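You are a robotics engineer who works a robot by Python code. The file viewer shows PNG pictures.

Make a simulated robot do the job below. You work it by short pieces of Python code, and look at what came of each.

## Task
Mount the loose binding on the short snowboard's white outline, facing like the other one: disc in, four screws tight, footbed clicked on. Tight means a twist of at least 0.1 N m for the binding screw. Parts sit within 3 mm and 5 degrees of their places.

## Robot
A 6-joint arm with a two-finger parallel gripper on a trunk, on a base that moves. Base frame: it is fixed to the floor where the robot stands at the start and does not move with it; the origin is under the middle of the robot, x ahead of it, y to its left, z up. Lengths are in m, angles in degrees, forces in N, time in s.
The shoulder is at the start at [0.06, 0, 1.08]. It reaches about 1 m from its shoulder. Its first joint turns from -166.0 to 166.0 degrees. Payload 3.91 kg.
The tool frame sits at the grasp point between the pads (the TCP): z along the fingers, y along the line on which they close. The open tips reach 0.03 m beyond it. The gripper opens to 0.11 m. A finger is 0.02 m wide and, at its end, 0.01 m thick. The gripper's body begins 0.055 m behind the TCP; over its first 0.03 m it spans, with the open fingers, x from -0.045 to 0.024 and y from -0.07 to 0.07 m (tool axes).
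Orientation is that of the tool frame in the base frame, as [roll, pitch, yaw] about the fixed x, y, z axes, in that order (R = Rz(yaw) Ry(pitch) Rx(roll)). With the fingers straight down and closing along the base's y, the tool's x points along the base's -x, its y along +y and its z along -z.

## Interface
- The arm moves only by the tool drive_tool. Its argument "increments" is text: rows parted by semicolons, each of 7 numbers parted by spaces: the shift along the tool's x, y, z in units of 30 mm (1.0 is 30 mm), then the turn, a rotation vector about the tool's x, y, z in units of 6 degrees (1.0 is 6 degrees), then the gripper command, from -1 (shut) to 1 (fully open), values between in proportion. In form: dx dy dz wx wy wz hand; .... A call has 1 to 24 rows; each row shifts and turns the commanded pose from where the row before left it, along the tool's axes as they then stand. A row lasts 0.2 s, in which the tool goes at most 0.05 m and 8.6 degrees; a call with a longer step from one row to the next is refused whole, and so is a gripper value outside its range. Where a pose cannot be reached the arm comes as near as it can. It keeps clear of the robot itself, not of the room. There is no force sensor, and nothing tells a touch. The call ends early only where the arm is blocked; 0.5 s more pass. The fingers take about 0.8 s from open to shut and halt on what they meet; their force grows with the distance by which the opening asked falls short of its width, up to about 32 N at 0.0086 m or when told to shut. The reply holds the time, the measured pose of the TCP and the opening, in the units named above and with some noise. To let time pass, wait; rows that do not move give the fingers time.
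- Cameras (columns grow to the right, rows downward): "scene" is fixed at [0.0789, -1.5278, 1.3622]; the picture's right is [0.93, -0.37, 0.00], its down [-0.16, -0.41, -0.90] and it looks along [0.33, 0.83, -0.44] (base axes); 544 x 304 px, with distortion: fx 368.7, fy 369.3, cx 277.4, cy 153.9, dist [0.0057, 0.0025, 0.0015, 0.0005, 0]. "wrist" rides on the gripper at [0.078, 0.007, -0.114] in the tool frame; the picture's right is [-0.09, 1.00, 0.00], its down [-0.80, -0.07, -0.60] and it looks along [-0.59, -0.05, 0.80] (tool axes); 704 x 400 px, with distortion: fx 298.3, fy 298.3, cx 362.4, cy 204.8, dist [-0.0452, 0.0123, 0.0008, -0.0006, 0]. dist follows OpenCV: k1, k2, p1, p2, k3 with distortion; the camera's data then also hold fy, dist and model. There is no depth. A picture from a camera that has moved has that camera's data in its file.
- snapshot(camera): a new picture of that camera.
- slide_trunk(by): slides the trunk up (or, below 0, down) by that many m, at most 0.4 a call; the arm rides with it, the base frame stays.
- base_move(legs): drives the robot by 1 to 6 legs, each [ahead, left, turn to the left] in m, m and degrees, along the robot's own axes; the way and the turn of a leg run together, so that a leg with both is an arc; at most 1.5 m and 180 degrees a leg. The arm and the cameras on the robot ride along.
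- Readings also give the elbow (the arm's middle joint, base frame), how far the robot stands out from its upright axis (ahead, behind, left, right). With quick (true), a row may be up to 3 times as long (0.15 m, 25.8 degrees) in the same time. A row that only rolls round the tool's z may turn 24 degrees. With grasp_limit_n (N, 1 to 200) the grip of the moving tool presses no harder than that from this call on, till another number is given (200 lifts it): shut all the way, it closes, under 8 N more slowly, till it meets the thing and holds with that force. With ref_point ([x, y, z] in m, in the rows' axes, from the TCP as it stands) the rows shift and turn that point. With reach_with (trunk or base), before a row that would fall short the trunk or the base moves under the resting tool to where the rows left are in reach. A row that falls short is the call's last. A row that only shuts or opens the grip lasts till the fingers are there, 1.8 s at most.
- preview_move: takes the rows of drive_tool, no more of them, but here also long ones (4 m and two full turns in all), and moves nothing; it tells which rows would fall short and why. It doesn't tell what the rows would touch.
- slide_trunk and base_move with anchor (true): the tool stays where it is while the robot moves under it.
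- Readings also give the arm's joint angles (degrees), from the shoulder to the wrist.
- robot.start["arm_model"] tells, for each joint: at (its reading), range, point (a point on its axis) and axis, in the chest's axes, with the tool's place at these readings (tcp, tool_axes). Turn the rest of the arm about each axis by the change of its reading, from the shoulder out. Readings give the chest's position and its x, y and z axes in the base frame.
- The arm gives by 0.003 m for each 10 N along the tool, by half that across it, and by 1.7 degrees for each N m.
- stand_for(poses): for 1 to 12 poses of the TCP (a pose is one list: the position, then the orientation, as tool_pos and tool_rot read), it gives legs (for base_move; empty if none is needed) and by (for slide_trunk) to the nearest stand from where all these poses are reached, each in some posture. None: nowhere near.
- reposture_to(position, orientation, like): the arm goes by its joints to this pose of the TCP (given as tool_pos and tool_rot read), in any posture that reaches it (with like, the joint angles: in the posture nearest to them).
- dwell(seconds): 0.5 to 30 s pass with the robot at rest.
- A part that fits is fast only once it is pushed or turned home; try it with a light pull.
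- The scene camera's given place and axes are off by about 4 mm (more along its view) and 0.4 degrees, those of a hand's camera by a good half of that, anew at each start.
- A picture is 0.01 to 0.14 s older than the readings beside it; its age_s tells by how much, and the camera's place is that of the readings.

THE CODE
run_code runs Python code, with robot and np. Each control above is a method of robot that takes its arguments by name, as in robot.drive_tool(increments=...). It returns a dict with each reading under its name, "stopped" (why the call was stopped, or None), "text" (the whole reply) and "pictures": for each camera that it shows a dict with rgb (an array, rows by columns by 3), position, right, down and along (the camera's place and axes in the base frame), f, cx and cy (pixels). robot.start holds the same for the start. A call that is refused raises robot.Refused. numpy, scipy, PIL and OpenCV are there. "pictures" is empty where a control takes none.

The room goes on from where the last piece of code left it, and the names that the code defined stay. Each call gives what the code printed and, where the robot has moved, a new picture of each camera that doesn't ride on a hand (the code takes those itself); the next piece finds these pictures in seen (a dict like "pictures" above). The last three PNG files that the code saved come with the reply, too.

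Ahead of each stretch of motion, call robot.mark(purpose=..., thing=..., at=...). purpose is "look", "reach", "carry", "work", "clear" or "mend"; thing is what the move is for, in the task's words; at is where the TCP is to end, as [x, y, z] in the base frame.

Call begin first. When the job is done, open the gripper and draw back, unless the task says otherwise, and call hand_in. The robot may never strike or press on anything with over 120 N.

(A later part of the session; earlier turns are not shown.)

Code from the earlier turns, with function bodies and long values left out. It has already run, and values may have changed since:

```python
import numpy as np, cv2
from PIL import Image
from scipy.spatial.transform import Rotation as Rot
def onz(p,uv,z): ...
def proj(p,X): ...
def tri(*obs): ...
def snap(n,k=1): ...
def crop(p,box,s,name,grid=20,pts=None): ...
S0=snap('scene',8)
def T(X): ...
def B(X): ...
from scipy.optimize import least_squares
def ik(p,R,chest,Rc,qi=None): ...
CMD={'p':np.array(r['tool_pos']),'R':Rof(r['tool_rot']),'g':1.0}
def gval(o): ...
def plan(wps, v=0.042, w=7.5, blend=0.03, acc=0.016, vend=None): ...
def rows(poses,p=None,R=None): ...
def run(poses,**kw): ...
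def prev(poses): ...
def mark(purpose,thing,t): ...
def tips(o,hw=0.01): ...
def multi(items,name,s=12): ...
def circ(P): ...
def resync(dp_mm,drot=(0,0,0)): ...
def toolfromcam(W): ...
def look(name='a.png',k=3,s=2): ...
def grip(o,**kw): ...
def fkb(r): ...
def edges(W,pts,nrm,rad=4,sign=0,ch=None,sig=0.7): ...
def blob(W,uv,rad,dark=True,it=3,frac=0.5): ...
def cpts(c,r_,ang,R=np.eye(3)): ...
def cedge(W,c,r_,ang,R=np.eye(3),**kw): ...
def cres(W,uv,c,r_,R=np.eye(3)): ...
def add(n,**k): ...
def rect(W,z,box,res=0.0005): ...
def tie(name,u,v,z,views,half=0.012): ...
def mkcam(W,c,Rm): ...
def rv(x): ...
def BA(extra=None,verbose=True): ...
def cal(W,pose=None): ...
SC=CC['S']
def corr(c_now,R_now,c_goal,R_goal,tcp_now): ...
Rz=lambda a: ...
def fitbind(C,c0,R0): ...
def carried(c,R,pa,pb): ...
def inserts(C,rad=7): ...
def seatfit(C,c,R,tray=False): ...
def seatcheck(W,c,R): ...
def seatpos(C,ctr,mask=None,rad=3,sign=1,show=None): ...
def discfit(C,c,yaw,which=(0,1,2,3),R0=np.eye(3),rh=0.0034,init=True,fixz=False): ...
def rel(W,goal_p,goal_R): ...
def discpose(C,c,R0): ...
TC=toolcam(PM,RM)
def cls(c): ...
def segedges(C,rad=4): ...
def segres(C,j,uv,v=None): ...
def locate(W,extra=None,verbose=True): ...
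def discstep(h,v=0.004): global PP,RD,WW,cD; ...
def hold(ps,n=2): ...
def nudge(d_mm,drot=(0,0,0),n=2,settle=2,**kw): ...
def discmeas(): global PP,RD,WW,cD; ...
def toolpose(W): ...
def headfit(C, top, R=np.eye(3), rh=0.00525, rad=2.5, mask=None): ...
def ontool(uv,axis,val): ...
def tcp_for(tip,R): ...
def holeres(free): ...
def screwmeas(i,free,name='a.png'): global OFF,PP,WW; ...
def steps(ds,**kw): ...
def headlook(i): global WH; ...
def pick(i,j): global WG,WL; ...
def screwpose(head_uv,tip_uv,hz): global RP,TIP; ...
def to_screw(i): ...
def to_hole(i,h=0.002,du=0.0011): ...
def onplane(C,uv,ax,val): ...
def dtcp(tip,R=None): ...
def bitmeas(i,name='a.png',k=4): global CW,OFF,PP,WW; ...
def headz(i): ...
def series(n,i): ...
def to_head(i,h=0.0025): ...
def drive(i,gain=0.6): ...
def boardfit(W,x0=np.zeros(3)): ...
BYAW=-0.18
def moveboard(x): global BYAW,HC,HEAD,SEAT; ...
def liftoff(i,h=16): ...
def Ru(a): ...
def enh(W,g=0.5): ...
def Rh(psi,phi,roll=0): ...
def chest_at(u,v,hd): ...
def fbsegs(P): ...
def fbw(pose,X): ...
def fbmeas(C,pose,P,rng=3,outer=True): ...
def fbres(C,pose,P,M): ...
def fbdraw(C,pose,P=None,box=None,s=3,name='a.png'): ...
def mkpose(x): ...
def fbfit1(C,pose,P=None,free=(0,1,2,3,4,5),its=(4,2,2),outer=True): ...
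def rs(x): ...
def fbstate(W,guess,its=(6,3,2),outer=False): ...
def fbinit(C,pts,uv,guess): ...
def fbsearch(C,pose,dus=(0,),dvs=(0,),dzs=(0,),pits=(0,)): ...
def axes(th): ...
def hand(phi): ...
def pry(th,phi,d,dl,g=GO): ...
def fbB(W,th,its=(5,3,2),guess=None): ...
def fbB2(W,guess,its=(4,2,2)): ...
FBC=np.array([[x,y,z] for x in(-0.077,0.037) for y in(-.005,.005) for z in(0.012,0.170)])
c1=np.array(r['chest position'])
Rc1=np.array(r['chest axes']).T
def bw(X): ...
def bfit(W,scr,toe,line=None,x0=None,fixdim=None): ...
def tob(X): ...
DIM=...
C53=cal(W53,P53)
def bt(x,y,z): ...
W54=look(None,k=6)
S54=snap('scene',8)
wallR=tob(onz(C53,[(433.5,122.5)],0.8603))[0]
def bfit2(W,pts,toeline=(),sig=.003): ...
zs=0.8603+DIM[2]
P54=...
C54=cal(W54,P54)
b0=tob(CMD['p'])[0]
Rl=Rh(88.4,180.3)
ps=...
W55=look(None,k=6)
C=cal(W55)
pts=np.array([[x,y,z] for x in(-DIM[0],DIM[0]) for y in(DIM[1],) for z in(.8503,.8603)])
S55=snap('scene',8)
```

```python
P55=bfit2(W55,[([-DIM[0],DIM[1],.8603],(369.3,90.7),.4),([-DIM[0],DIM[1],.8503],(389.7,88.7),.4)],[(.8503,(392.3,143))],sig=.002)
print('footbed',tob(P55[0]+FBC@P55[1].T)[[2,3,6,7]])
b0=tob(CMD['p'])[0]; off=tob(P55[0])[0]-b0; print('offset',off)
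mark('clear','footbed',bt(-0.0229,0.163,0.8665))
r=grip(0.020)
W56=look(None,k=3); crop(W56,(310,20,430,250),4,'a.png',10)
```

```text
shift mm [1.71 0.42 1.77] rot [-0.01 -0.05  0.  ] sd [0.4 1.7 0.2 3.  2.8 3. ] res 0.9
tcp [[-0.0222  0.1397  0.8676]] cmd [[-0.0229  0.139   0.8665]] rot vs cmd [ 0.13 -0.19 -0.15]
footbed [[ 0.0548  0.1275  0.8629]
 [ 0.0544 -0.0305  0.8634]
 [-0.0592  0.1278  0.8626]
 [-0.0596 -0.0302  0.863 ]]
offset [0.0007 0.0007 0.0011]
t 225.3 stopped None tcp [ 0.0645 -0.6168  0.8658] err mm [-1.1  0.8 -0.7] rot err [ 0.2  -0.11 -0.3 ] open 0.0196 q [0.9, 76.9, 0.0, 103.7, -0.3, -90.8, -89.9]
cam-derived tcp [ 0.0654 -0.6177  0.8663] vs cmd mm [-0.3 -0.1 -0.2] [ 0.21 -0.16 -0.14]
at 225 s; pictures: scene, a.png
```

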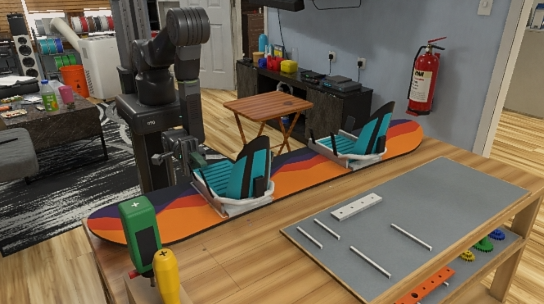

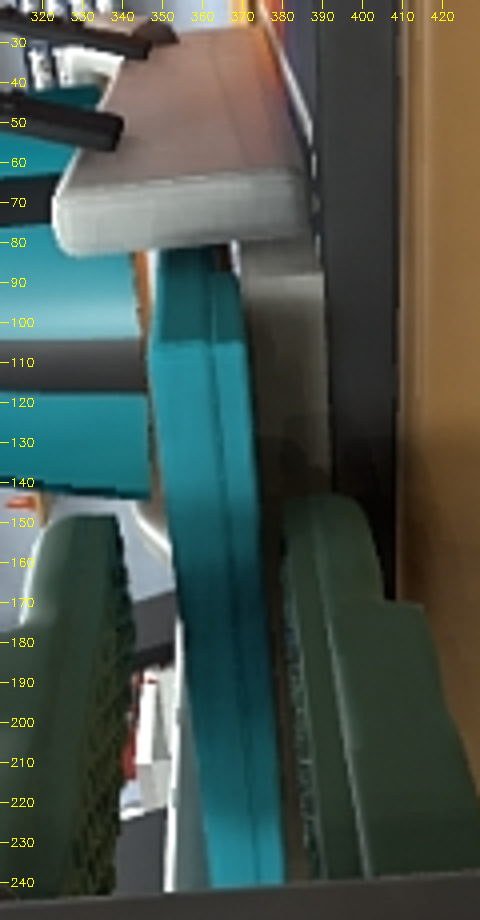

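```python
g20=gval(0.020)
ps=[(bw([x,y,z])[0],Rh(88.4,180-ph),g20) for x,y,z,ph in [(-.0229,.147,.8665,0),(-.0225,.159,.8665,0),(-.019,.166,.870,2),(-.011,.166,.880,7),(-.0035,.162,.888,11),(-.0028,.157,.889,12)]]
r=run(ps)
mark('work','footbed',bt(-0.0007,0.1078,0.889))
ps=[(bw([-.0028+.0021*(.157-y)/.0492,y,.889])[0],Rh(88.4,168),g20) for y in (.151,.142,.132,.122,.114,.1095,.1078,.1078)]
r=run(ps)
W57=look(None,k=6); C=cal(W57)
pts=np.array([[x,y,z] for x in(-DIM[0],DIM[0]) for y in(DIM[1],) for z in(.8503,.8603)]+[[x,.079,z] for x in(-.057,.057) for z in (.8603,.8703)]); print(proj(C,bw(pts)).round(1))
crop(W57,(310,0,450,290),4,'a.png',10,proj(C,bw(pts)))
S57=snap('scene',12); crop(S57,(160,120,290,230),9,'b.png',20)
```

```text
t 226.9 stopped None tcp [ 0.0862 -0.5996  0.8893] err mm [-0.   0.6  0.3] rot err [ 0.21  0.19 -0.3 ] open 0.0196 q [-2.6, 66.7, 0.0, 111.0, 3.3, -75.6, -90.2]
t 228.7 stopped None tcp [ 0.0871 -0.6482  0.8887] err mm [ 0.1  1.3 -0.3] rot err [ 0.21  0.19 -0.3 ] open 0.0196 q [-2.6, 66.5, 0.0, 103.2, 3.4, -67.6, -90.7]
cam-derived tcp [ 0.0888 -0.6504  0.8906] vs cmd mm [ 1.8 -1.   1.6] [ 0.15  0.12 -0.14]
[[450.4  38.9]
 [425.   41.9]
 [433.8 261.1]
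 [418.  264.7]
 [401.5  40.2]
 [379.8  42.9]
 [403.4 232.8]
 [388.9 235.9]]
at 229 s; pictures: scene, a.png, b.png
```

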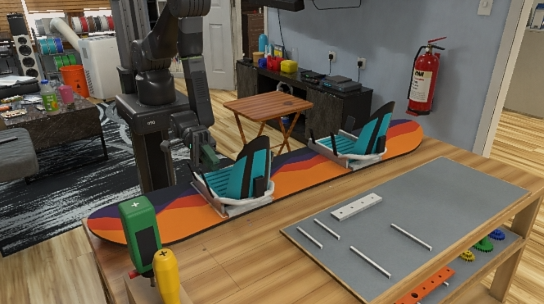

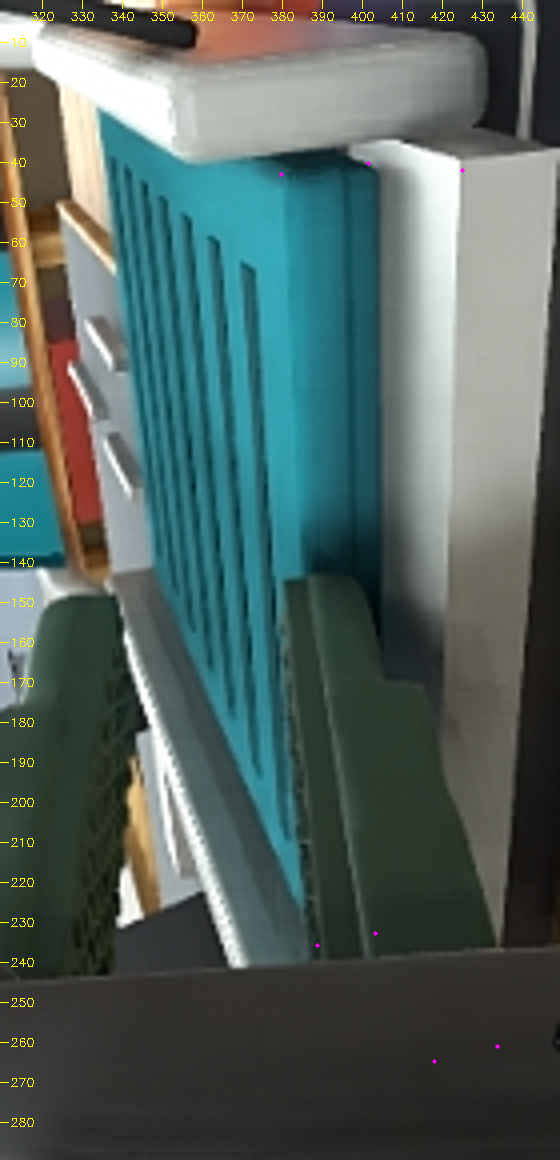

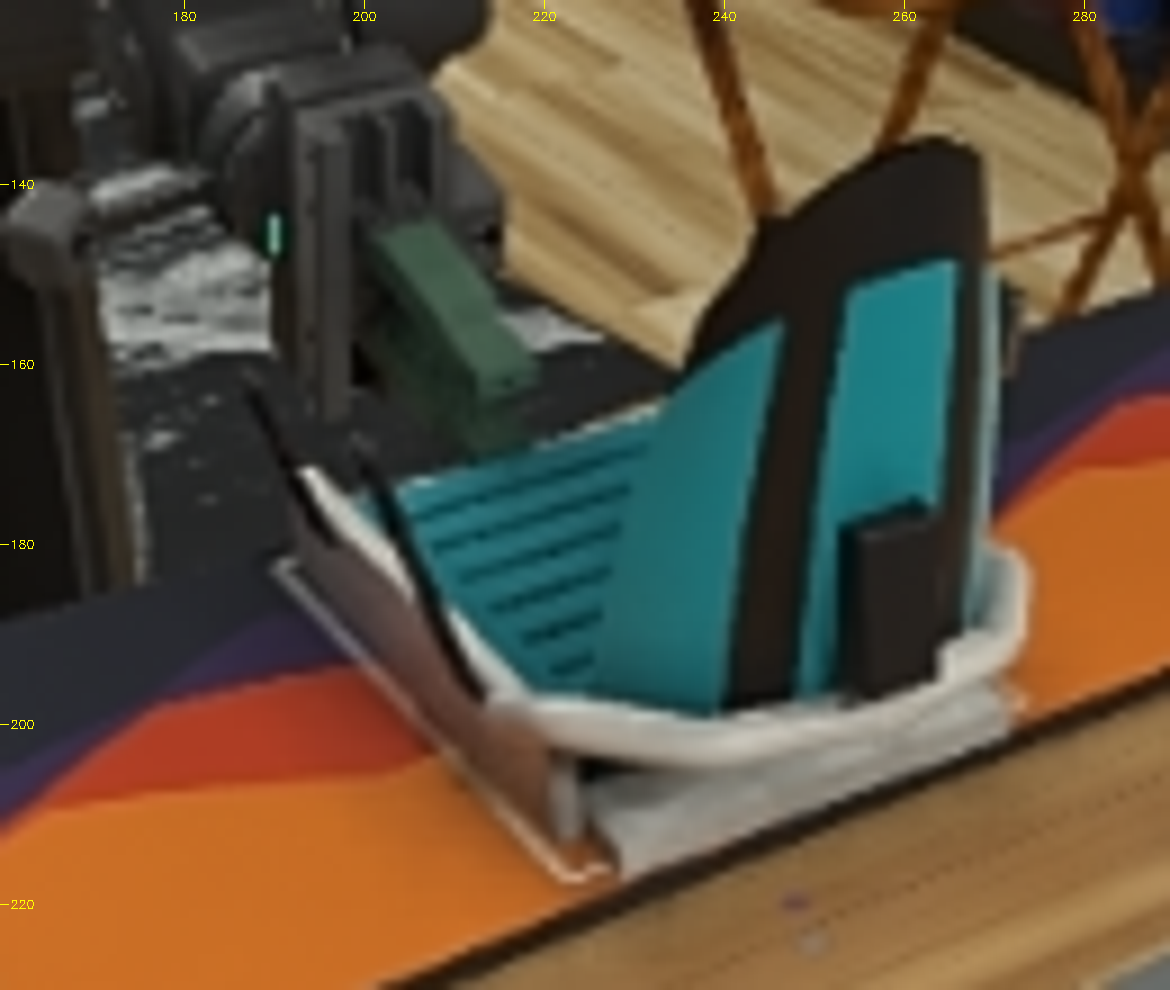

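```python
crop(W57,(370,20,460,80),14,'a.png',10)
def edgex(W,row,x0,x1,ch=0,sgn=1):
    p=W['rgb'][row-1:row+2,x0:x1,ch].astype(float).mean(0); d=sgn*np.diff(p); i=np.argmax(d); w=np.clip(d[max(0,i-2):i+3],0,None); xs=np.arange(len(d))[max(0,i-2):i+3]+.5+x0; return float(xs@w/w.sum())
for row in (50,70,90,110,130): print(row,round(edgex(W57,row,398,410),2),round(edgex(W57,row,417,430,0,-1),2),round(edgex(W57,row,438,456,0,-1),2))
print([(row,round(edgex(W57,row,432,446,0,-1),2)) for row in (160,200,232)])
```

```text
50 404.8 424.4 448.73
70 404.77 423.52 447.39
90 404.78 422.97 445.99
110 405.23 422.47 444.5
130 405.42 421.57 442.92
[(160, 440.63), (200, 437.65), (232, 435.07)]
at 229 s; pictures: a.png
```

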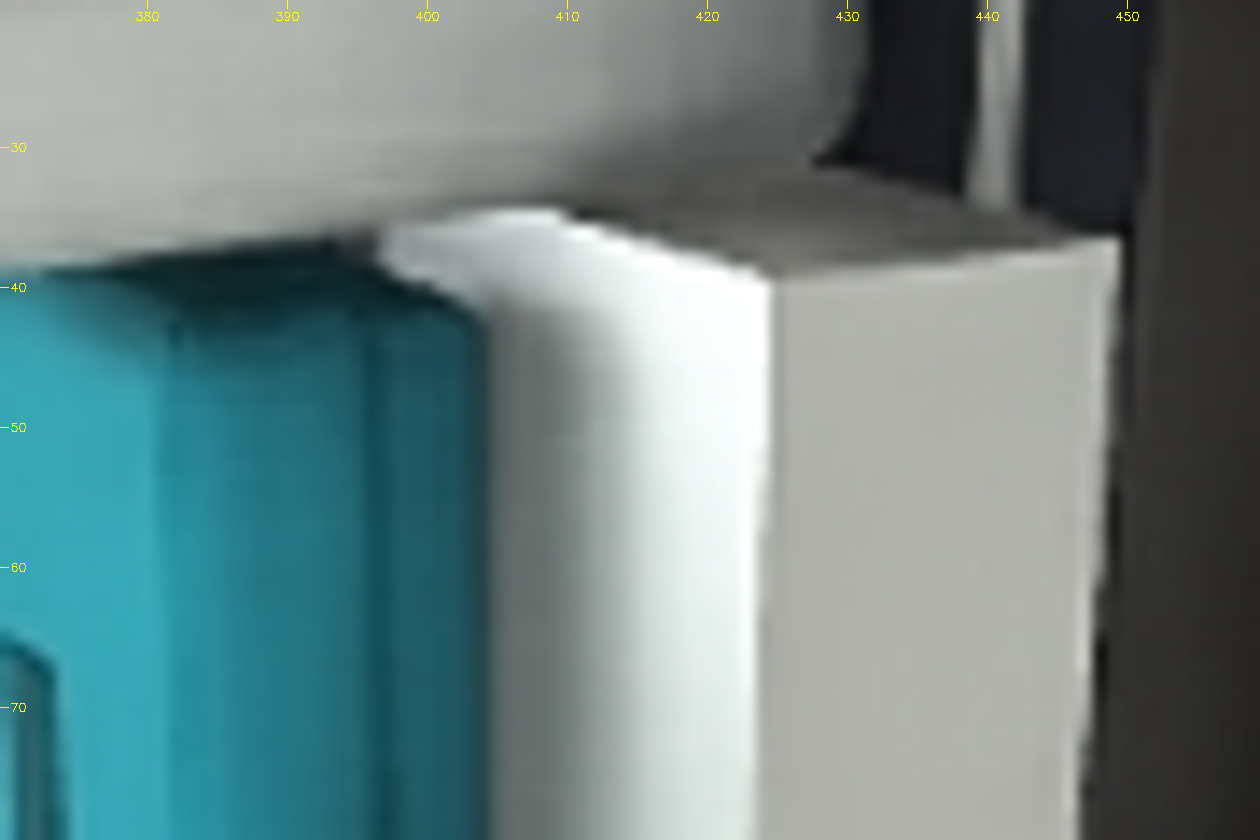

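```python
P57=bfit2(W57,[([-DIM[0],DIM[1],.8603],(424.7,39.3),.4),([-DIM[0],DIM[1],.8503],(449.6,36.4),.4)],[(.8603,(423.5,70)),(.8603,(421.6,130)),(.8503,(446,90)),(.8503,(442.9,130)),(.8503,(435.1,232))],sig=.002)
C57=cal(W57,P57)
print('footbed lower end edge',tob(onz(C57,[(404.5,42.5),(404.8,70),(404.8,90),(405.4,130)],0.8603)))
print('top end edge',tob(onz(C57,[(380.3,50),(381.3,70)],0.8703)))
print('finger contact y',tob(P57[0])[0,1]-0.0265)
Rb=Rot.from_euler('z',90+BYAW,degrees=True).as_matrix()
Cb=dict(SC); Cb['rgb']=S57['rgb']
g=(bt(0,0.003,0.8708),Rb); q_=fbfit1(Cb,g,free=(0,1),its=(2,2),outer=False); print('scene',tob(B(q_[0])))
q_=fbfit1(C57,g,free=(0,1,5),its=(2,2),outer=False); print('wrist',tob(B(q_[0])))
q_=fbfit1(C57,q_,free=(0,1,2,5),its=(2,2),outer=False); print('wrist',tob(B(q_[0])))
fbdraw(C57,q_,box=(320,20,420,230),s=5)
```

```text
shift mm [0.81 0.92 0.04] rot [0.01 0.08 0.03] sd [0.2 1.2 0.6 3.  2.1 2.8] res 0.7
tcp [[0.0015 0.1084 0.8901]] cmd [[-0.0007  0.1078  0.889 ]] rot vs cmd [ 0.18  0.22 -0.15]
footbed lower end edge [[-0.0557  0.0837  0.8603]
 [-0.0444  0.0839  0.8603]
 [-0.0354  0.0837  0.8603]
 [-0.0156  0.0844  0.8603]]
top end edge [[-0.0533  0.0799  0.8703]
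 [-0.0449  0.0799  0.8703]]
finger contact y 0.08188989021188016
fb [ 0.139  -0.7664  0.8708] [ 0.   0.  88.4] n 14 med 0.6
scene [[ 0.0546 -0.0076  0.8708]]
fb [ 0.0855 -0.7545  0.8708] [ 0.    0.   88.06] n 146 med 0.32
wrist [[0.0008 0.0027 0.8708]]
fb [ 0.0855 -0.7543  0.8708] [ 0.    0.   88.06] n 146 med 0.32
wrist [[0.0007 0.003  0.8708]]
at 229 s; pictures: a.png
```

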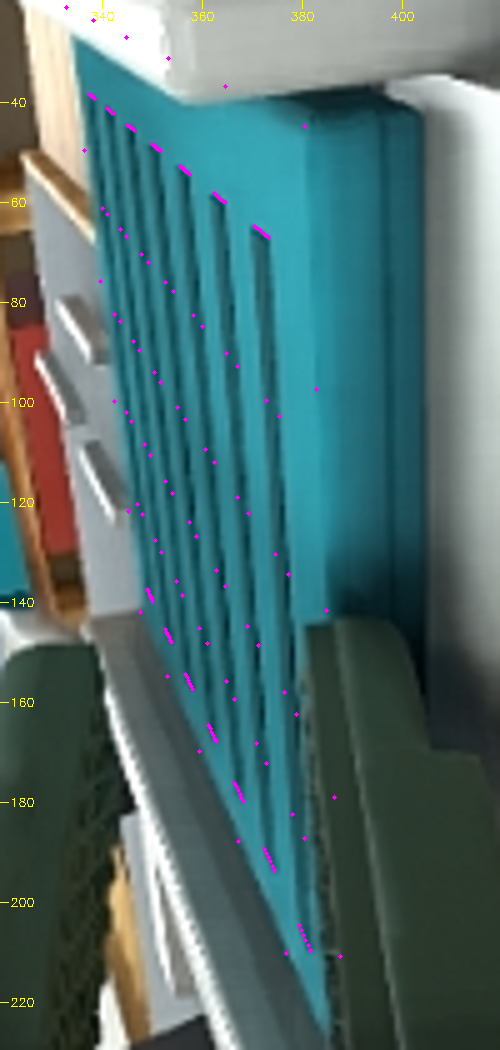

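```python
ps1=[(bw([-.0012,y,.889])[0],Rh(88.4,168),g20) for y in (.1058,.1044,.1044,.1044)]
keep=dict(CMD); CMD['p'],CMD['R'],CMD['g']=ps1[-1]
ps2=plan([(bt(-0.001,0.109,0.905),Rh(89.2,163),0.016),(bt(0,0.075,0.935),Rh(90,140),0.0),(bt(0,0.03,0.945),Rh(90,112),0.0),(bt(0,0.004,0.93),Rh(90,95),0.0)],v=0.036,w=6.5,blend=0.02,acc=0.010)
CMD.update(keep)
HB=np.array([[x,y,z] for x in(-.045,.024) for y in(-.07,.07) for z in(-.055,-.085)]); HT=np.array([[0,.022,.03],[0,-.022,.03]])
q=np.array([-2.6,66.5,103.2,3.4,-67.6,-90.7])
for p_,R_,g_ in ps2:
    q,e=ik(p_,R_,c1,Rc1,q.copy()); Xb=tob(p_+HB@R_.T); lo=Xb[np.argmin(Xb[:,2])]; fr=Xb[np.argmin(Xb[:,1])]
    print(tob(p_)[0].round(3),'tip z',tob(p_+HT@R_.T)[:,2].min().round(3),'body low',lo[1:].round(3),'front',fr[1:].round(3),'cam',tob(p_+R_@TC['position'])[0].round(3),q,e)
print(robot.preview_move(increments='; '.join(rows(ps1+ps2)))['text'])
```

```text
[-0.001  0.105  0.893] tip z 0.865 body low [0.175 0.837] front [0.143 0.973] cam [-0.079  0.218  0.912] [ -2.3  65.6 102.9   2.7 -65.3 -90.5] 0.0
[-0.001  0.107  0.901] tip z 0.871 body low [0.179 0.849] front [0.14  0.983] cam [-0.08   0.218  0.925] [ -2.1  62.9 103.7   2.2 -60.6 -90.5] 0.0
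[-0.001  0.104  0.91 ] tip z 0.879 body low [0.18  0.864] front [0.13  0.995] cam [-0.08   0.212  0.943] [ -1.9  59.4 103.5   1.7 -52.2 -90.5] 0.0
[-0.001  0.094  0.918] tip z 0.885 body low [0.176 0.88 ] front [0.111 1.005] cam [-0.08   0.198  0.963] [ -1.8  55.8 101.4   1.5 -40.4 -90.7] 0.0
[-0.     0.085  0.926] tip z 0.891 body low [0.171 0.897] front [0.093 1.015] cam [-0.08   0.183  0.982] [ -1.7  52.9  98.6   1.4 -28.5 -90.8] 0.0
[-0.     0.076  0.933] tip z 0.897 body low [0.164 0.914] front [0.074 1.022] cam [-0.08   0.167  1.   ] [ -1.6  50.9  95.    1.2 -16.7 -90.9] 0.0
[0.    0.066 0.937] tip z 0.9 body low [0.156 0.927] front [0.055 1.025] cam [-0.08   0.15   1.013] [ -1.5  50.1  90.3   2.5  -5.1 -92.3] 0.0
[-0.     0.056  0.939] tip z 0.902 body low [0.147 0.939] front [0.035 1.026] cam [-0.08   0.131  1.024] [ -1.5  50.2  86.   -1.8   5.3 -88. ] 0.0
[0.    0.047 0.941] tip z 0.904 body low [0.136 0.95 ] front [0.016 1.025] cam [-0.079  0.112  1.034] [ -1.4  51.   80.2  -0.4  16.5 -89.4] 0.0
[0.    0.037 0.944] tip z 0.907 body low [0.125 0.962] front [-0.003  1.024] cam [-0.079  0.091  1.043] [ -1.4  52.4  74.1  -0.1  27.4 -89.7] 0.0
[-0.     0.027  0.943] tip z 0.907 body low [0.113 0.971] front [-0.021  1.018] cam [-0.079  0.071  1.048] [ -1.3  54.6  67.5  -0.   38.  -89.8] 0.0
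[-0.     0.017  0.938] tip z 0.903 body low [0.1   0.975] front [-0.038  1.008] cam [-0.078  0.05   1.047] [ -1.3  57.8  60.4  -0.   48.  -89.9] 0.0
[-0.     0.01   0.934] tip z 0.901 body low [0.089 0.977] front [-0.051  0.999] cam [-0.078  0.034  1.045] [ -1.3  60.5  54.7   0.   55.7 -89.9] 0.0
[-0.     0.006  0.931] tip z 0.899 body low [0.083 0.978] front [-0.058  0.993] cam [-0.078  0.023  1.044] [ -1.3  62.4  50.8   0.   60.5 -89.9] 0.0
[-0.     0.004  0.93 ] tip z 0.898 body low [0.08  0.979] front [-0.062  0.991] cam [-0.078  0.019  1.043] [ -1.3  63.2  49.2   0.   62.6 -89.9] 0.0
every row is in reach
at 229 s; pictures: scene
```

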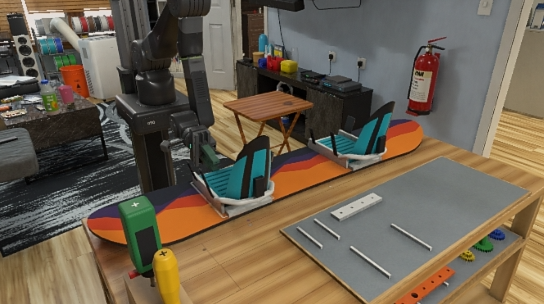

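```python
mark('work','footbed',T(ps1[-1][0])); r=run(ps1)
W58=look(None,k=3)
print([(row,round(edgex(W58,row,398,412),2),round(edgex(W58,row,419,434,0,-1),2)) for row in (70,90,110)])
mark('reach','footbed',bt(0,0.004,0.90)); r=run(hold(ps2,1))
W59=look('a.png',k=6); S59=snap('scene',8); crop(S59,(160,80,300,230),7,'b.png',20)
```

```text
t 229.6 stopped None tcp [ 0.0873 -0.652   0.8894] err mm [1.  0.8 0.4] rot err [ 0.21  0.19 -0.3 ] open 0.0196 q [-2.6, 66.7, 0.0, 102.5, 3.4, -67.1, -90.7]
cam-derived tcp [ 0.0872 -0.654   0.8894] vs cmd mm [ 0.8 -1.2  0.4] [ 0.14  0.02 -0.18]
[(70, 402.7, 425.37), (90, 402.78, 424.51), (110, 403.26, 423.92)]
t 232.9 stopped None tcp [ 0.0845 -0.7532  0.9302] err mm [-0.2  0.1  0.2] rot err [ 0.4 -0.1  0.1] open 0.0 q [-1.2, 63.0, 0.0, 49.5, 0.0, 62.7, -90.1]
cam-derived tcp [ 0.084  -0.7536  0.9287] vs cmd mm [-0.7 -0.4 -1.3] [ 0.38 -0.11  0.11]
at 233 s; pictures: scene, a.png, b.png
```

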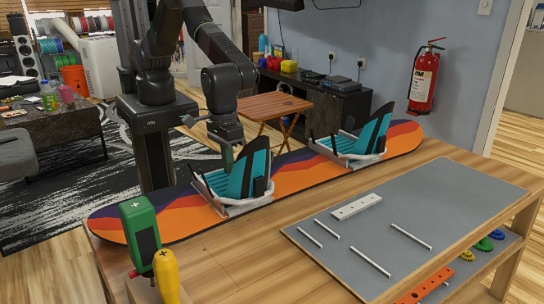

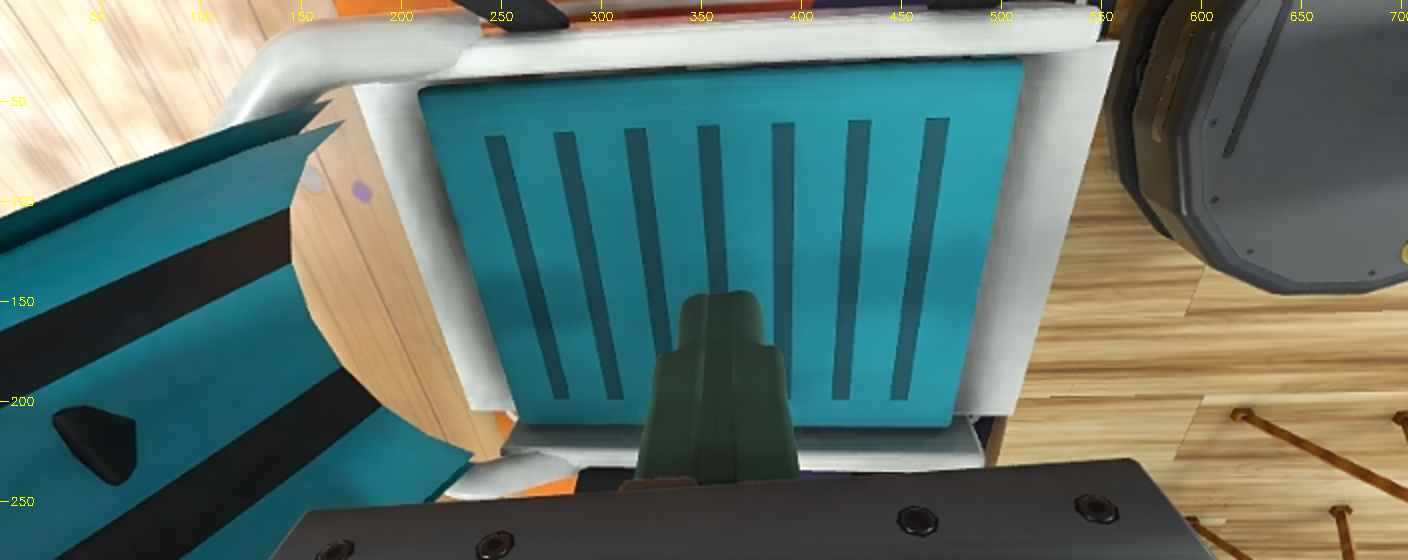

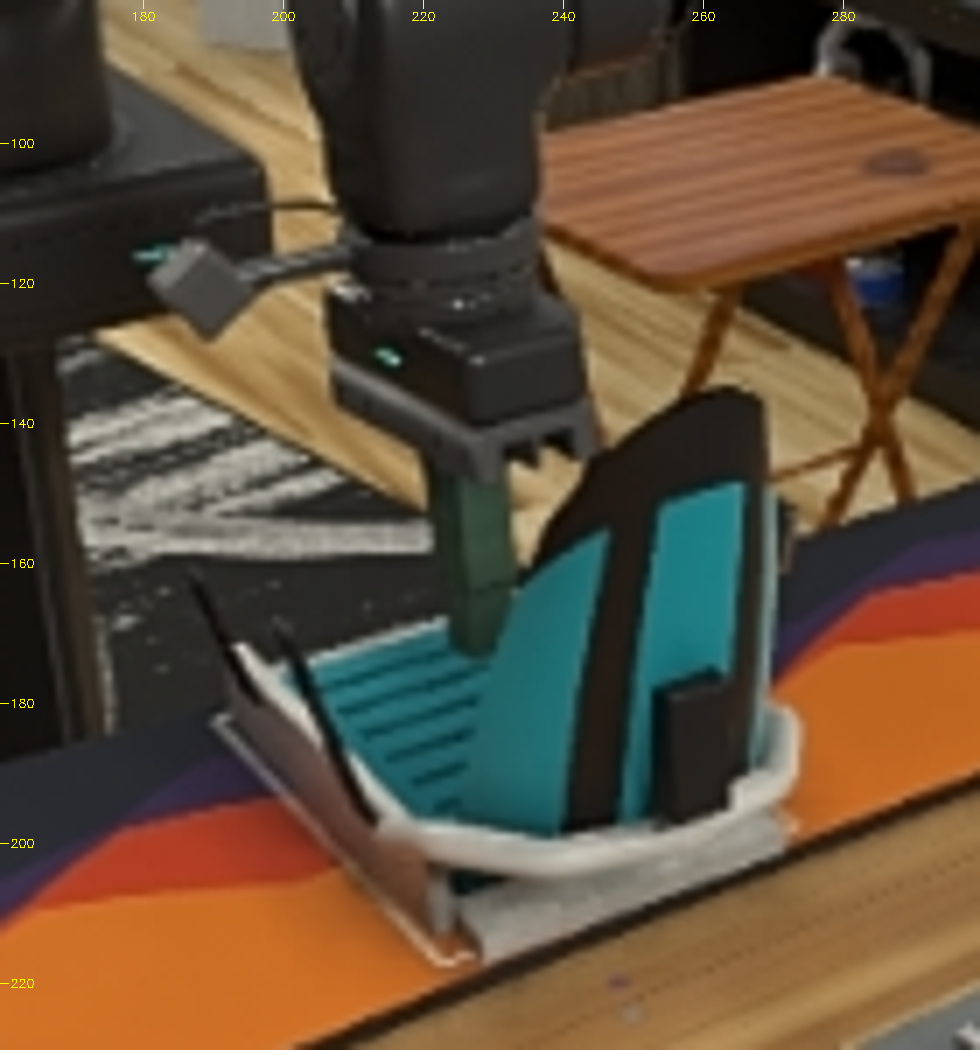

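```python
def edgey(W,col,y0,y1,ch=0,sgn=1):
    p=W['rgb'][y0:y1,col-1:col+2,ch].astype(float).mean(1); d=sgn*np.diff(p); i=np.argmax(d); w=np.clip(d[max(0,i-2):i+3],0,None); xs=np.arange(len(d))[max(0,i-2):i+3]+.5+y0; return float(xs@w/w.sum())
def seatcheck(W,guess=None):
    C=cal(W); out={}
    for name,y,sg in (('toe',DIM[1],-1),('heel',-DIM[1],1)):
        uv=proj(C,bw([[x,y,.8603] for x in np.linspace(-.04,.045,8)])); e=[(edgex(W,int(round(v)),int(u)-6,int(u)+7,2,sg),int(round(v))) for u,v in uv if 3<v<238]
        out[name]=tob(onz(C,e,.8603)); 
    uv=proj(C,bw([[DIM[0],y,.8603] for y in (.098,.101,-.098,-.101)])); e=[(int(round(u)),edgey(W,int(round(u)),int(v)-5,int(v)+6,2,-1)) for u,v in uv if v<235]
    right=tob(onz(C,e,.8603)) if e else None
    q_=fbfit1(C,guess or (bt(0,0,0.8708),Rb),its=(5,3,2),outer=False); c=tob(B(q_[0]))[0]
    q2=fbfit1(C,(np.r_[q_[0][:2],0.8708],Rb),free=(0,1,5),its=(3,2,2),outer=False); c2=tob(B(q2[0]))[0]
    yt=out['toe'][:,1].mean(); yh=out['heel'][:,1].mean()
    print('toe',out['toe'][:,1].round(4),'heel',out['heel'][:,1].round(4),'len',round(yt-yh,4),'right',None if right is None else right[:,0].round(4))
    print('footbed centre',c,c2,'-> along offset mm',round((c2[1]-(yt+yh)/2)*1e3,2),'side',None if right is None else round((c2[0]-(right[:,0].mean()-DIM[0]))*1e3,2),'tcp over stripes',round(T(toolpose(W)[0])[2]-c[2],4))
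    return q_
q59=seatcheck(W59); crop(W59,(460,10,580,230),5,'a.png',10); crop(W59,(160,10,290,230),5,'b.png',10)
```

```text
fb [ 0.0833 -0.7597  0.8714] [-0.22 -0.13 88.12] n 148 med 0.12
fb [ 0.0834 -0.7597  0.8708] [ 0.    0.   88.09] n 148 med 0.21
toe [0.1034 0.1033 0.1031 0.103  0.1031 0.1029 0.1028 0.1027] heel [-0.1064 -0.1065 -0.1067 -0.1068 -0.1068 -0.1069 -0.1071 -0.1073] len 0.2098 right [0.0592 0.0591 0.0572 0.0572]
footbed centre [-0.0012 -0.0025  0.8714] [-0.0011 -0.0025  0.8708] -> along offset mm -0.65 side -0.03 tcp over stripes 0.0577
at 233 s; pictures: a.png, b.png
```

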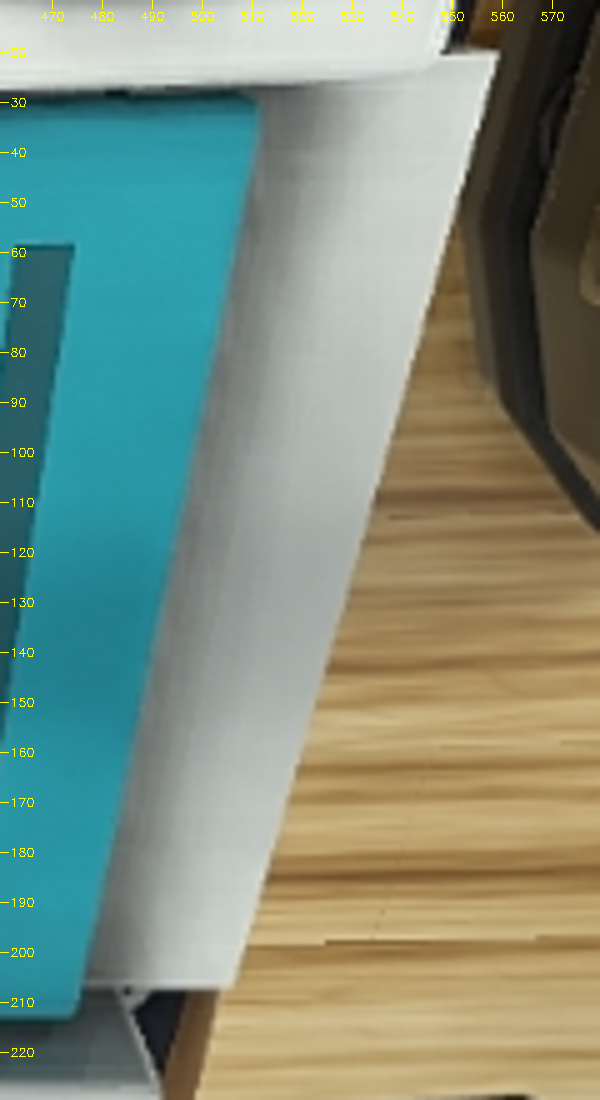

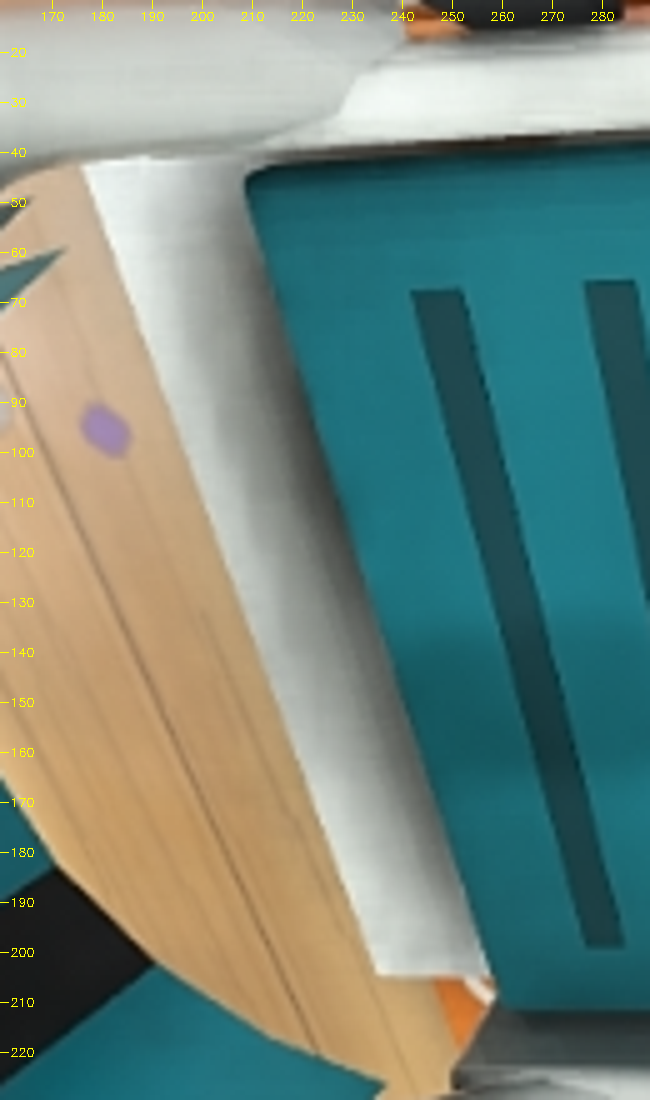

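```python
mark('work','footbed',bt(0,0.004,0.889))
T0P=T(CMD['p']).copy()
r=steps([[0,-0.5,-9],[0,-1,-19],[0,-1,-26],[0,-1,-29.5],[0,-1,-31],[0,-1,-31]])
W60=look(None,k=5); q60=seatcheck(W60,q59)
r=steps([[0,0,-3],[0,0,-6],[0,0,-9],[0,0,-11],[0,0,-11],[0,0,-11]])
W61=look('a.png',k=5); q61=seatcheck(W61,q60)
```

```text
t 234.2 stopped None tcp [ 0.0845 -0.7542  0.9   ] err mm [-0.3  0.1  1. ] rot err [0.2 0.  0.1] open 0.0 q [-1.1, 65.5, 0.0, 49.6, 0.0, 60.1, -90.1]
cam-derived tcp [ 0.0845 -0.7542  0.9009] vs cmd mm [-0.3  0.1  1.9] [ 0.35 -0.03  0.03]
fb [ 0.0836 -0.7589  0.872 ] [-0.11 -0.14 88.09] n 138 med 0.15
fb [ 0.0839 -0.759   0.8708] [ 0.    0.   88.15] n 138 med 0.53
toe [0.1042 0.1042 0.1039 0.1038 0.1037 0.1035 0.1034 0.1034] heel [-0.1063 -0.1065 -0.1066 -0.1067 -0.1068 -0.107  -0.1071 -0.1072] len 0.2105 right [0.0583 0.0579 0.058  0.0583]
footbed centre [-0.001  -0.0017  0.872 ] [-0.0006 -0.0018  0.8708] -> along offset mm -0.25 side 0.49 tcp over stripes 0.0287
t 235.5 stopped None tcp [ 0.0846 -0.7541  0.8999] err mm [-0.2  0.1 11.9] rot err [-0.1  0.1  0.1] open 0.0 q [-1.2, 65.8, 0.0, 49.3, -0.1, 60.0, -90.0]
cam-derived tcp [ 0.0848 -0.7547  0.8996] vs cmd mm [ 0.  -0.5 11.6] [0.05 0.02 0.08]
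fb [ 0.0839 -0.7594  0.8712] [-0.21 -0.03 88.14] n 136 med 0.17
fb [ 0.084  -0.7594  0.8708] [ 0.    0.   88.14] n 136 med 0.22
toe [0.1035 0.1035 0.1034 0.1035 0.1035 0.103  0.103  0.1027] heel [-0.1063 -0.1065 -0.1066 -0.1067 -0.1069 -0.1069 -0.1071 -0.1072] len 0.21 right [0.057  0.0566 0.0579 0.0581]
footbed centre [-0.0007 -0.0022  0.8712] [-0.0006 -0.0022  0.8708] -> along offset mm -0.44 side 1.26 tcp over stripes 0.0285
at 236 s; pictures: scene, a.png
```

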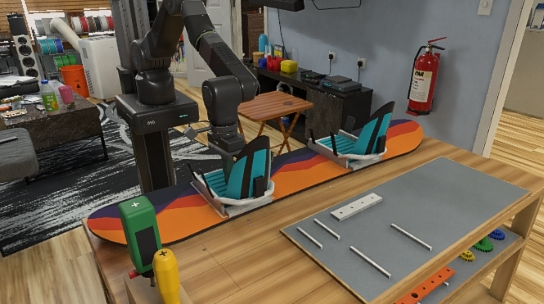

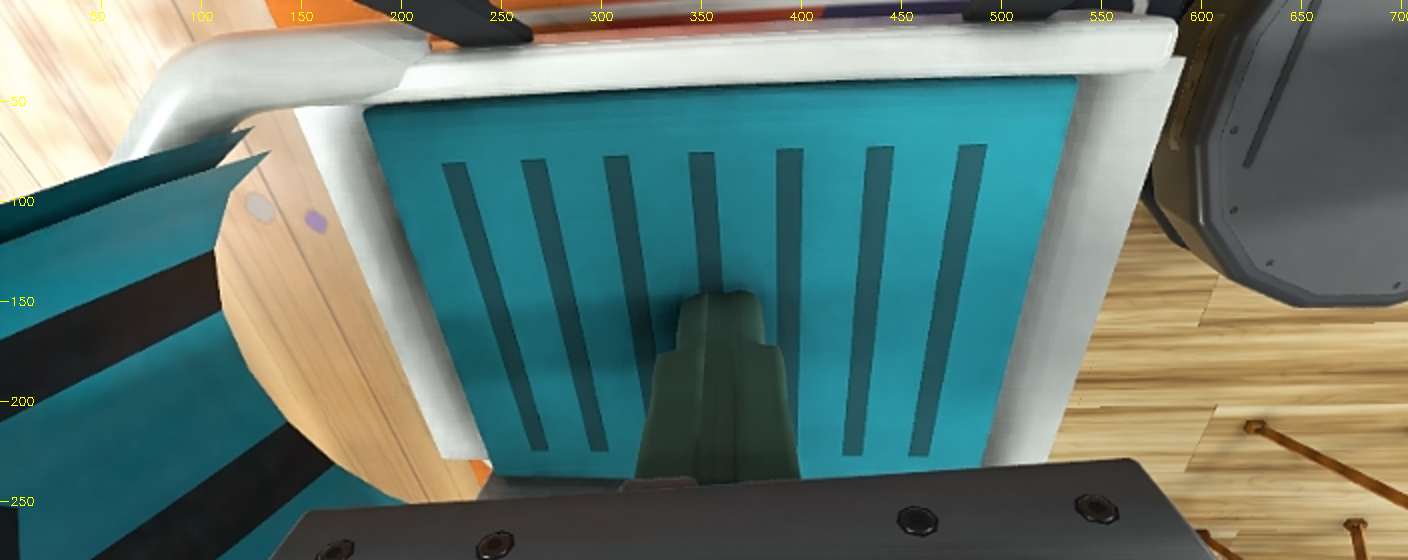

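```python
b0=tob(CMD['p'])[0]; print(b0)
Rp=CMD['R']
mark('work','footbed',bt(b0[0],b0[1]+0.0865,0.8925))
ps=plan([(bt(b0[0],b0[1],0.912),Rp,None),(bt(b0[0],b0[1]+0.075,0.914),Rp,None),(bt(b0[0],b0[1]+0.091,0.908),Rp,None),(bt(b0[0],b0[1]+0.0905,0.8925),Rp,None)],v=0.026,blend=0.006,acc=0.009)
print(np.array([tob(p_[0])[0] for p_ in ps]).round(4))
r=run(hold(ps,1))
W62=look('a.png',k=6); C=cal(W62)
g=fbsearch(C,(q61[0],q61[1]),(-.002,0,.002),(-.003,-.0015,0,.0015,.003))
def toecheck(W,guess):
    C=cal(W); q_=fbfit1(C,guess,its=(4,2,2),outer=False); c=tob(B(q_[0]))[0]; p=tob(toolpose(W)[0])[0]
    zp=c[2]-0.0109; uv=proj(C,bw([[x,c[1]+.1054,zp] for x in np.linspace(-.045,-.018,5)])); e=[(edgex(W,int(round(v)),int(u)-7,int(u)+8,2,-1),int(round(v))) for u,v in uv]
    yt=tob(onz(C,e,zp))[:,1]; print('toe edge - centre mm',((yt-c[1])*1e3).round(2),'tcp - centre mm',((p-c)*1e3).round(2),'centre',c); return q_
q62=toecheck(W62,g)
```

```text
[0.    0.003 0.888]
[[0.     0.003  0.8938]
 [0.     0.0032 0.9076]
 [0.     0.021  0.9125]
 [0.     0.0448 0.9131]
 [0.     0.0686 0.9137]
 [0.     0.0898 0.9094]
 [0.     0.0937 0.8983]
 [0.     0.0935 0.8925]]
t 237.5 stopped None tcp [ 0.0877 -0.6626  0.8924] err mm [ 0.4  1.2 -0.1] rot err [0.2 0.1 0.1] open 0.0 q [-1.5, 56.6, 0.0, 71.6, 0.0, 47.0, -89.7]
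cam-derived tcp [ 0.0881 -0.6634  0.8916] vs cmd mm [ 0.8  0.4 -0.9] [ 0.27 -0.14  0.11]
fb [ 0.0832 -0.7591  0.8721] [-0.09 -0.13 88.15] n 165 med 0.28
toe edge - centre mm [105.62 105.62 105.57 105.59 105.54] tcp - centre mm [ 2.13 96.01 19.69] centre [-0.0014 -0.0019  0.8721]
at 238 s; pictures: scene, a.png
```

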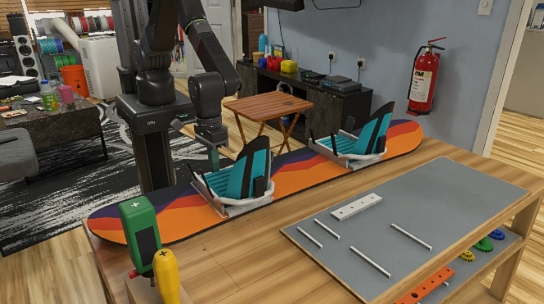

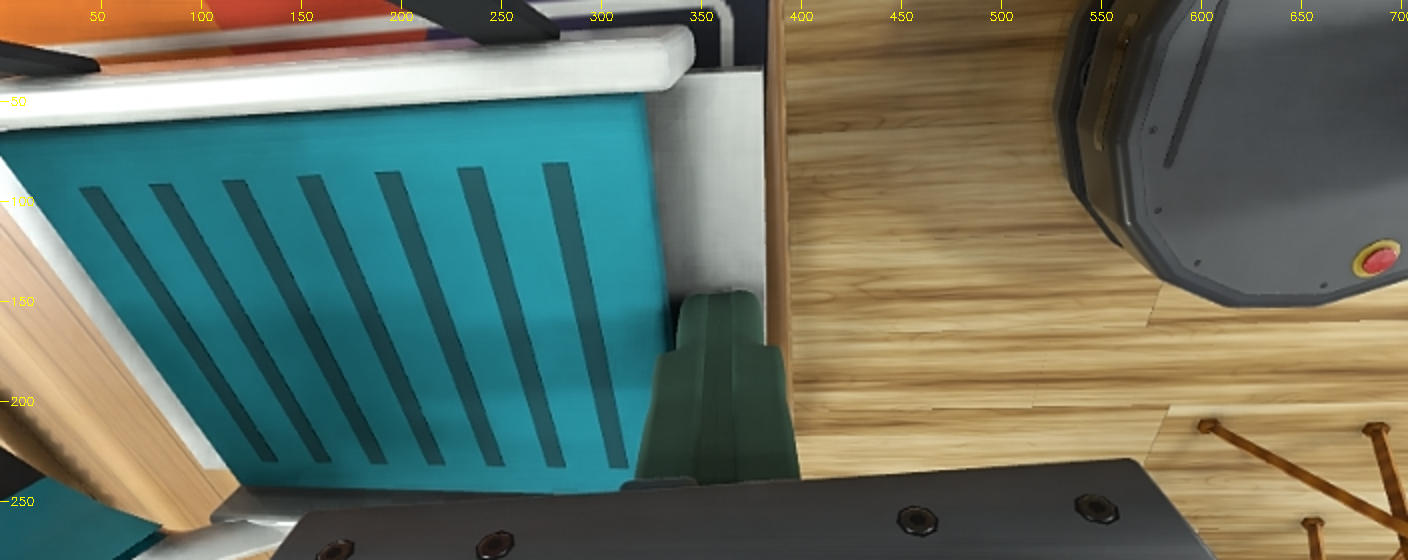

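```python
dv=np.array([np.sin(np.radians(-BYAW)),np.cos(np.radians(BYAW)),0])
r=steps([list(-dv*d) for d in (2,4,5,5,5)])
W63=look(None,k=6); q63=toecheck(W63,q62); crop(W63,(300,110,400,210),8,'a.png',10)
```

```text
t 238.6 stopped None tcp [ 0.0866 -0.6669  0.8924] err mm [-0.6  1.8 -0.1] rot err [ 0.3  0.1 -0. ] open 0.0 q [-1.4, 57.0, 0.0, 70.5, -0.1, 47.8, -89.7]
cam-derived tcp [ 0.0867 -0.6687  0.8919] vs cmd mm [-0.5  0.1 -0.6] [ 0.33 -0.03  0.08]
fb [ 0.0832 -0.7597  0.8716] [-0.   -0.13 88.13] n 164 med 0.26
toe edge - centre mm [105.47 105.4  105.3  105.3  105.12] tcp - centre mm [ 0.83 91.51 20.44] centre [-0.0013 -0.0025  0.8716]
at 239 s; pictures: scene, a.png
```

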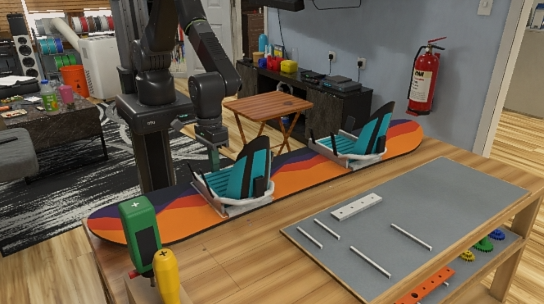

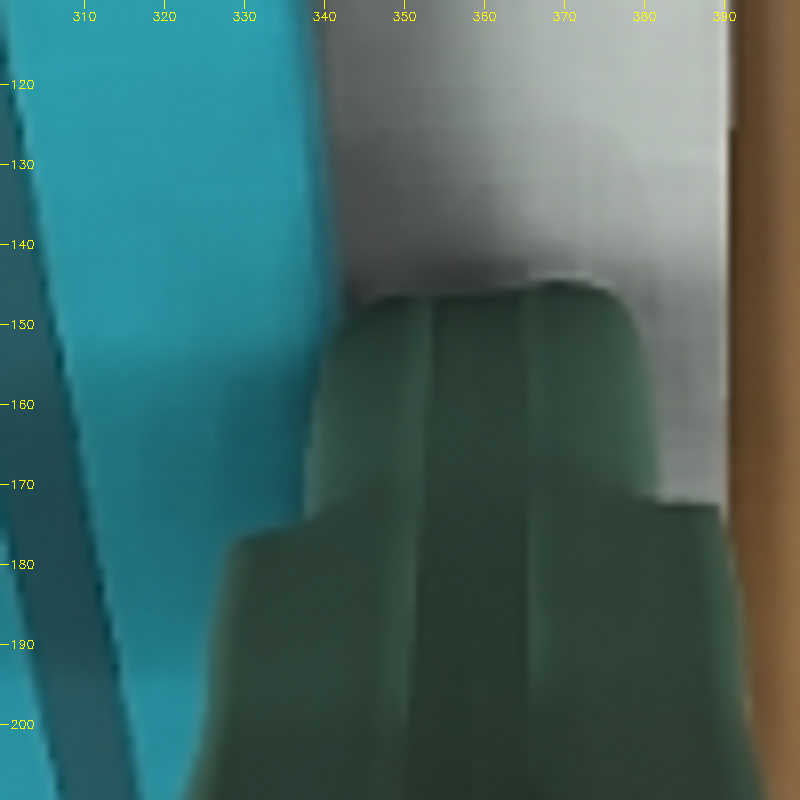

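```python
r=steps([list(-dv*d) for d in (1.5,1.5,1.5)])
W64=look(None,k=6); q64=toecheck(W64,q63)
for W_ in (W62,W63,W64): print([round(edgex(W_,row,375,400,2,-1),2) for row in (60,90,120)],[round(edgex(W_,row,315,350,0,1),2) for row in (60,90,120)])
```

```text
t 239.3 stopped None tcp [ 0.0866 -0.6675  0.8924] err mm [-0.5  2.8 -0.1] rot err [ 0.6 -0.  -0. ] open 0.0 q [-1.4, 57.2, 0.0, 70.1, -0.1, 48.3, -89.7]
cam-derived tcp [ 0.0862 -0.6678  0.8922] vs cmd mm [-0.9  2.5 -0.3] [0.7  0.06 0.06]
fb [ 0.0828 -0.7585  0.8716] [ 0.04 -0.24 88.15] n 163 med 0.26
toe edge - centre mm [105.4  105.31 105.32 105.2  105.21] tcp - centre mm [ 0.94 90.92 20.69] centre [-0.0018 -0.0014  0.8716]
[381.37, 381.95, 382.28] [324.11, 326.88, 330.41]
[390.97, 390.89, 390.83] [333.6, 336.84, 339.91]
[391.81, 391.51, 391.43] [334.01, 337.08, 340.44]
at 239 s; pictures: scene
```

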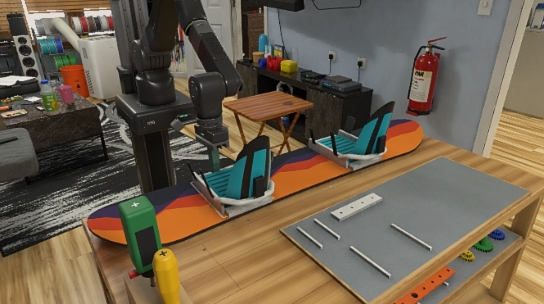

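```python
b0=tob(CMD['p'])[0]; end=bt(0,0.17,1.10)
mark('clear','footbed',end)
ps=plan([(bt(b0[0],b0[1]+0.005,0.900),Rp,0.0),(bt(0,b0[1]+0.02,0.95),Rp,0.02),(end,Rh(90,98),0.11)],blend=0.008,acc=0.012)
print(np.array([tob(p_[0])[0] for p_ in ps]).round(4))
r=run(hold(ps,2))
W65=look('a.png',k=6); S65=snap('scene',12); crop(S65,(0,0,544,304),3,'b.png',0)
im=np.concatenate([np.array(Image.fromarray(s_['rgb']).crop((60,90,544,304)).resize((1452,642),Image.BICUBIC)) for s_ in (S0,S65)],0); Image.fromarray(im).save('c.png')
```

```text
[[ 0.      0.0908  0.899 ]
 [ 0.      0.0969  0.9162]
 [ 0.      0.1053  0.9442]
 [-0.      0.1193  0.9793]
 [ 0.      0.134   1.0142]
 [ 0.      0.1486  1.0491]
 [ 0.      0.1599  1.0761]
 [ 0.      0.1671  1.093 ]
 [-0.      0.17    1.1   ]]
t 241.7 stopped None tcp [ 0.0881 -0.5889  1.1006] err mm [-1.3 -1.6  0.6] rot err [ 0.2 -0.1 -0.1] open 0.1101 q [-1.7, 30.8, 0.0, 79.2, 0.0, 62.1, -89.4]
cam-derived tcp [ 0.0881 -0.5892  1.1017] vs cmd mm [-1.3 -1.9  1.7] [ 0.22 -0.13 -0.04]
at 242 s; pictures: scene, a.png, b.png, c.png
```

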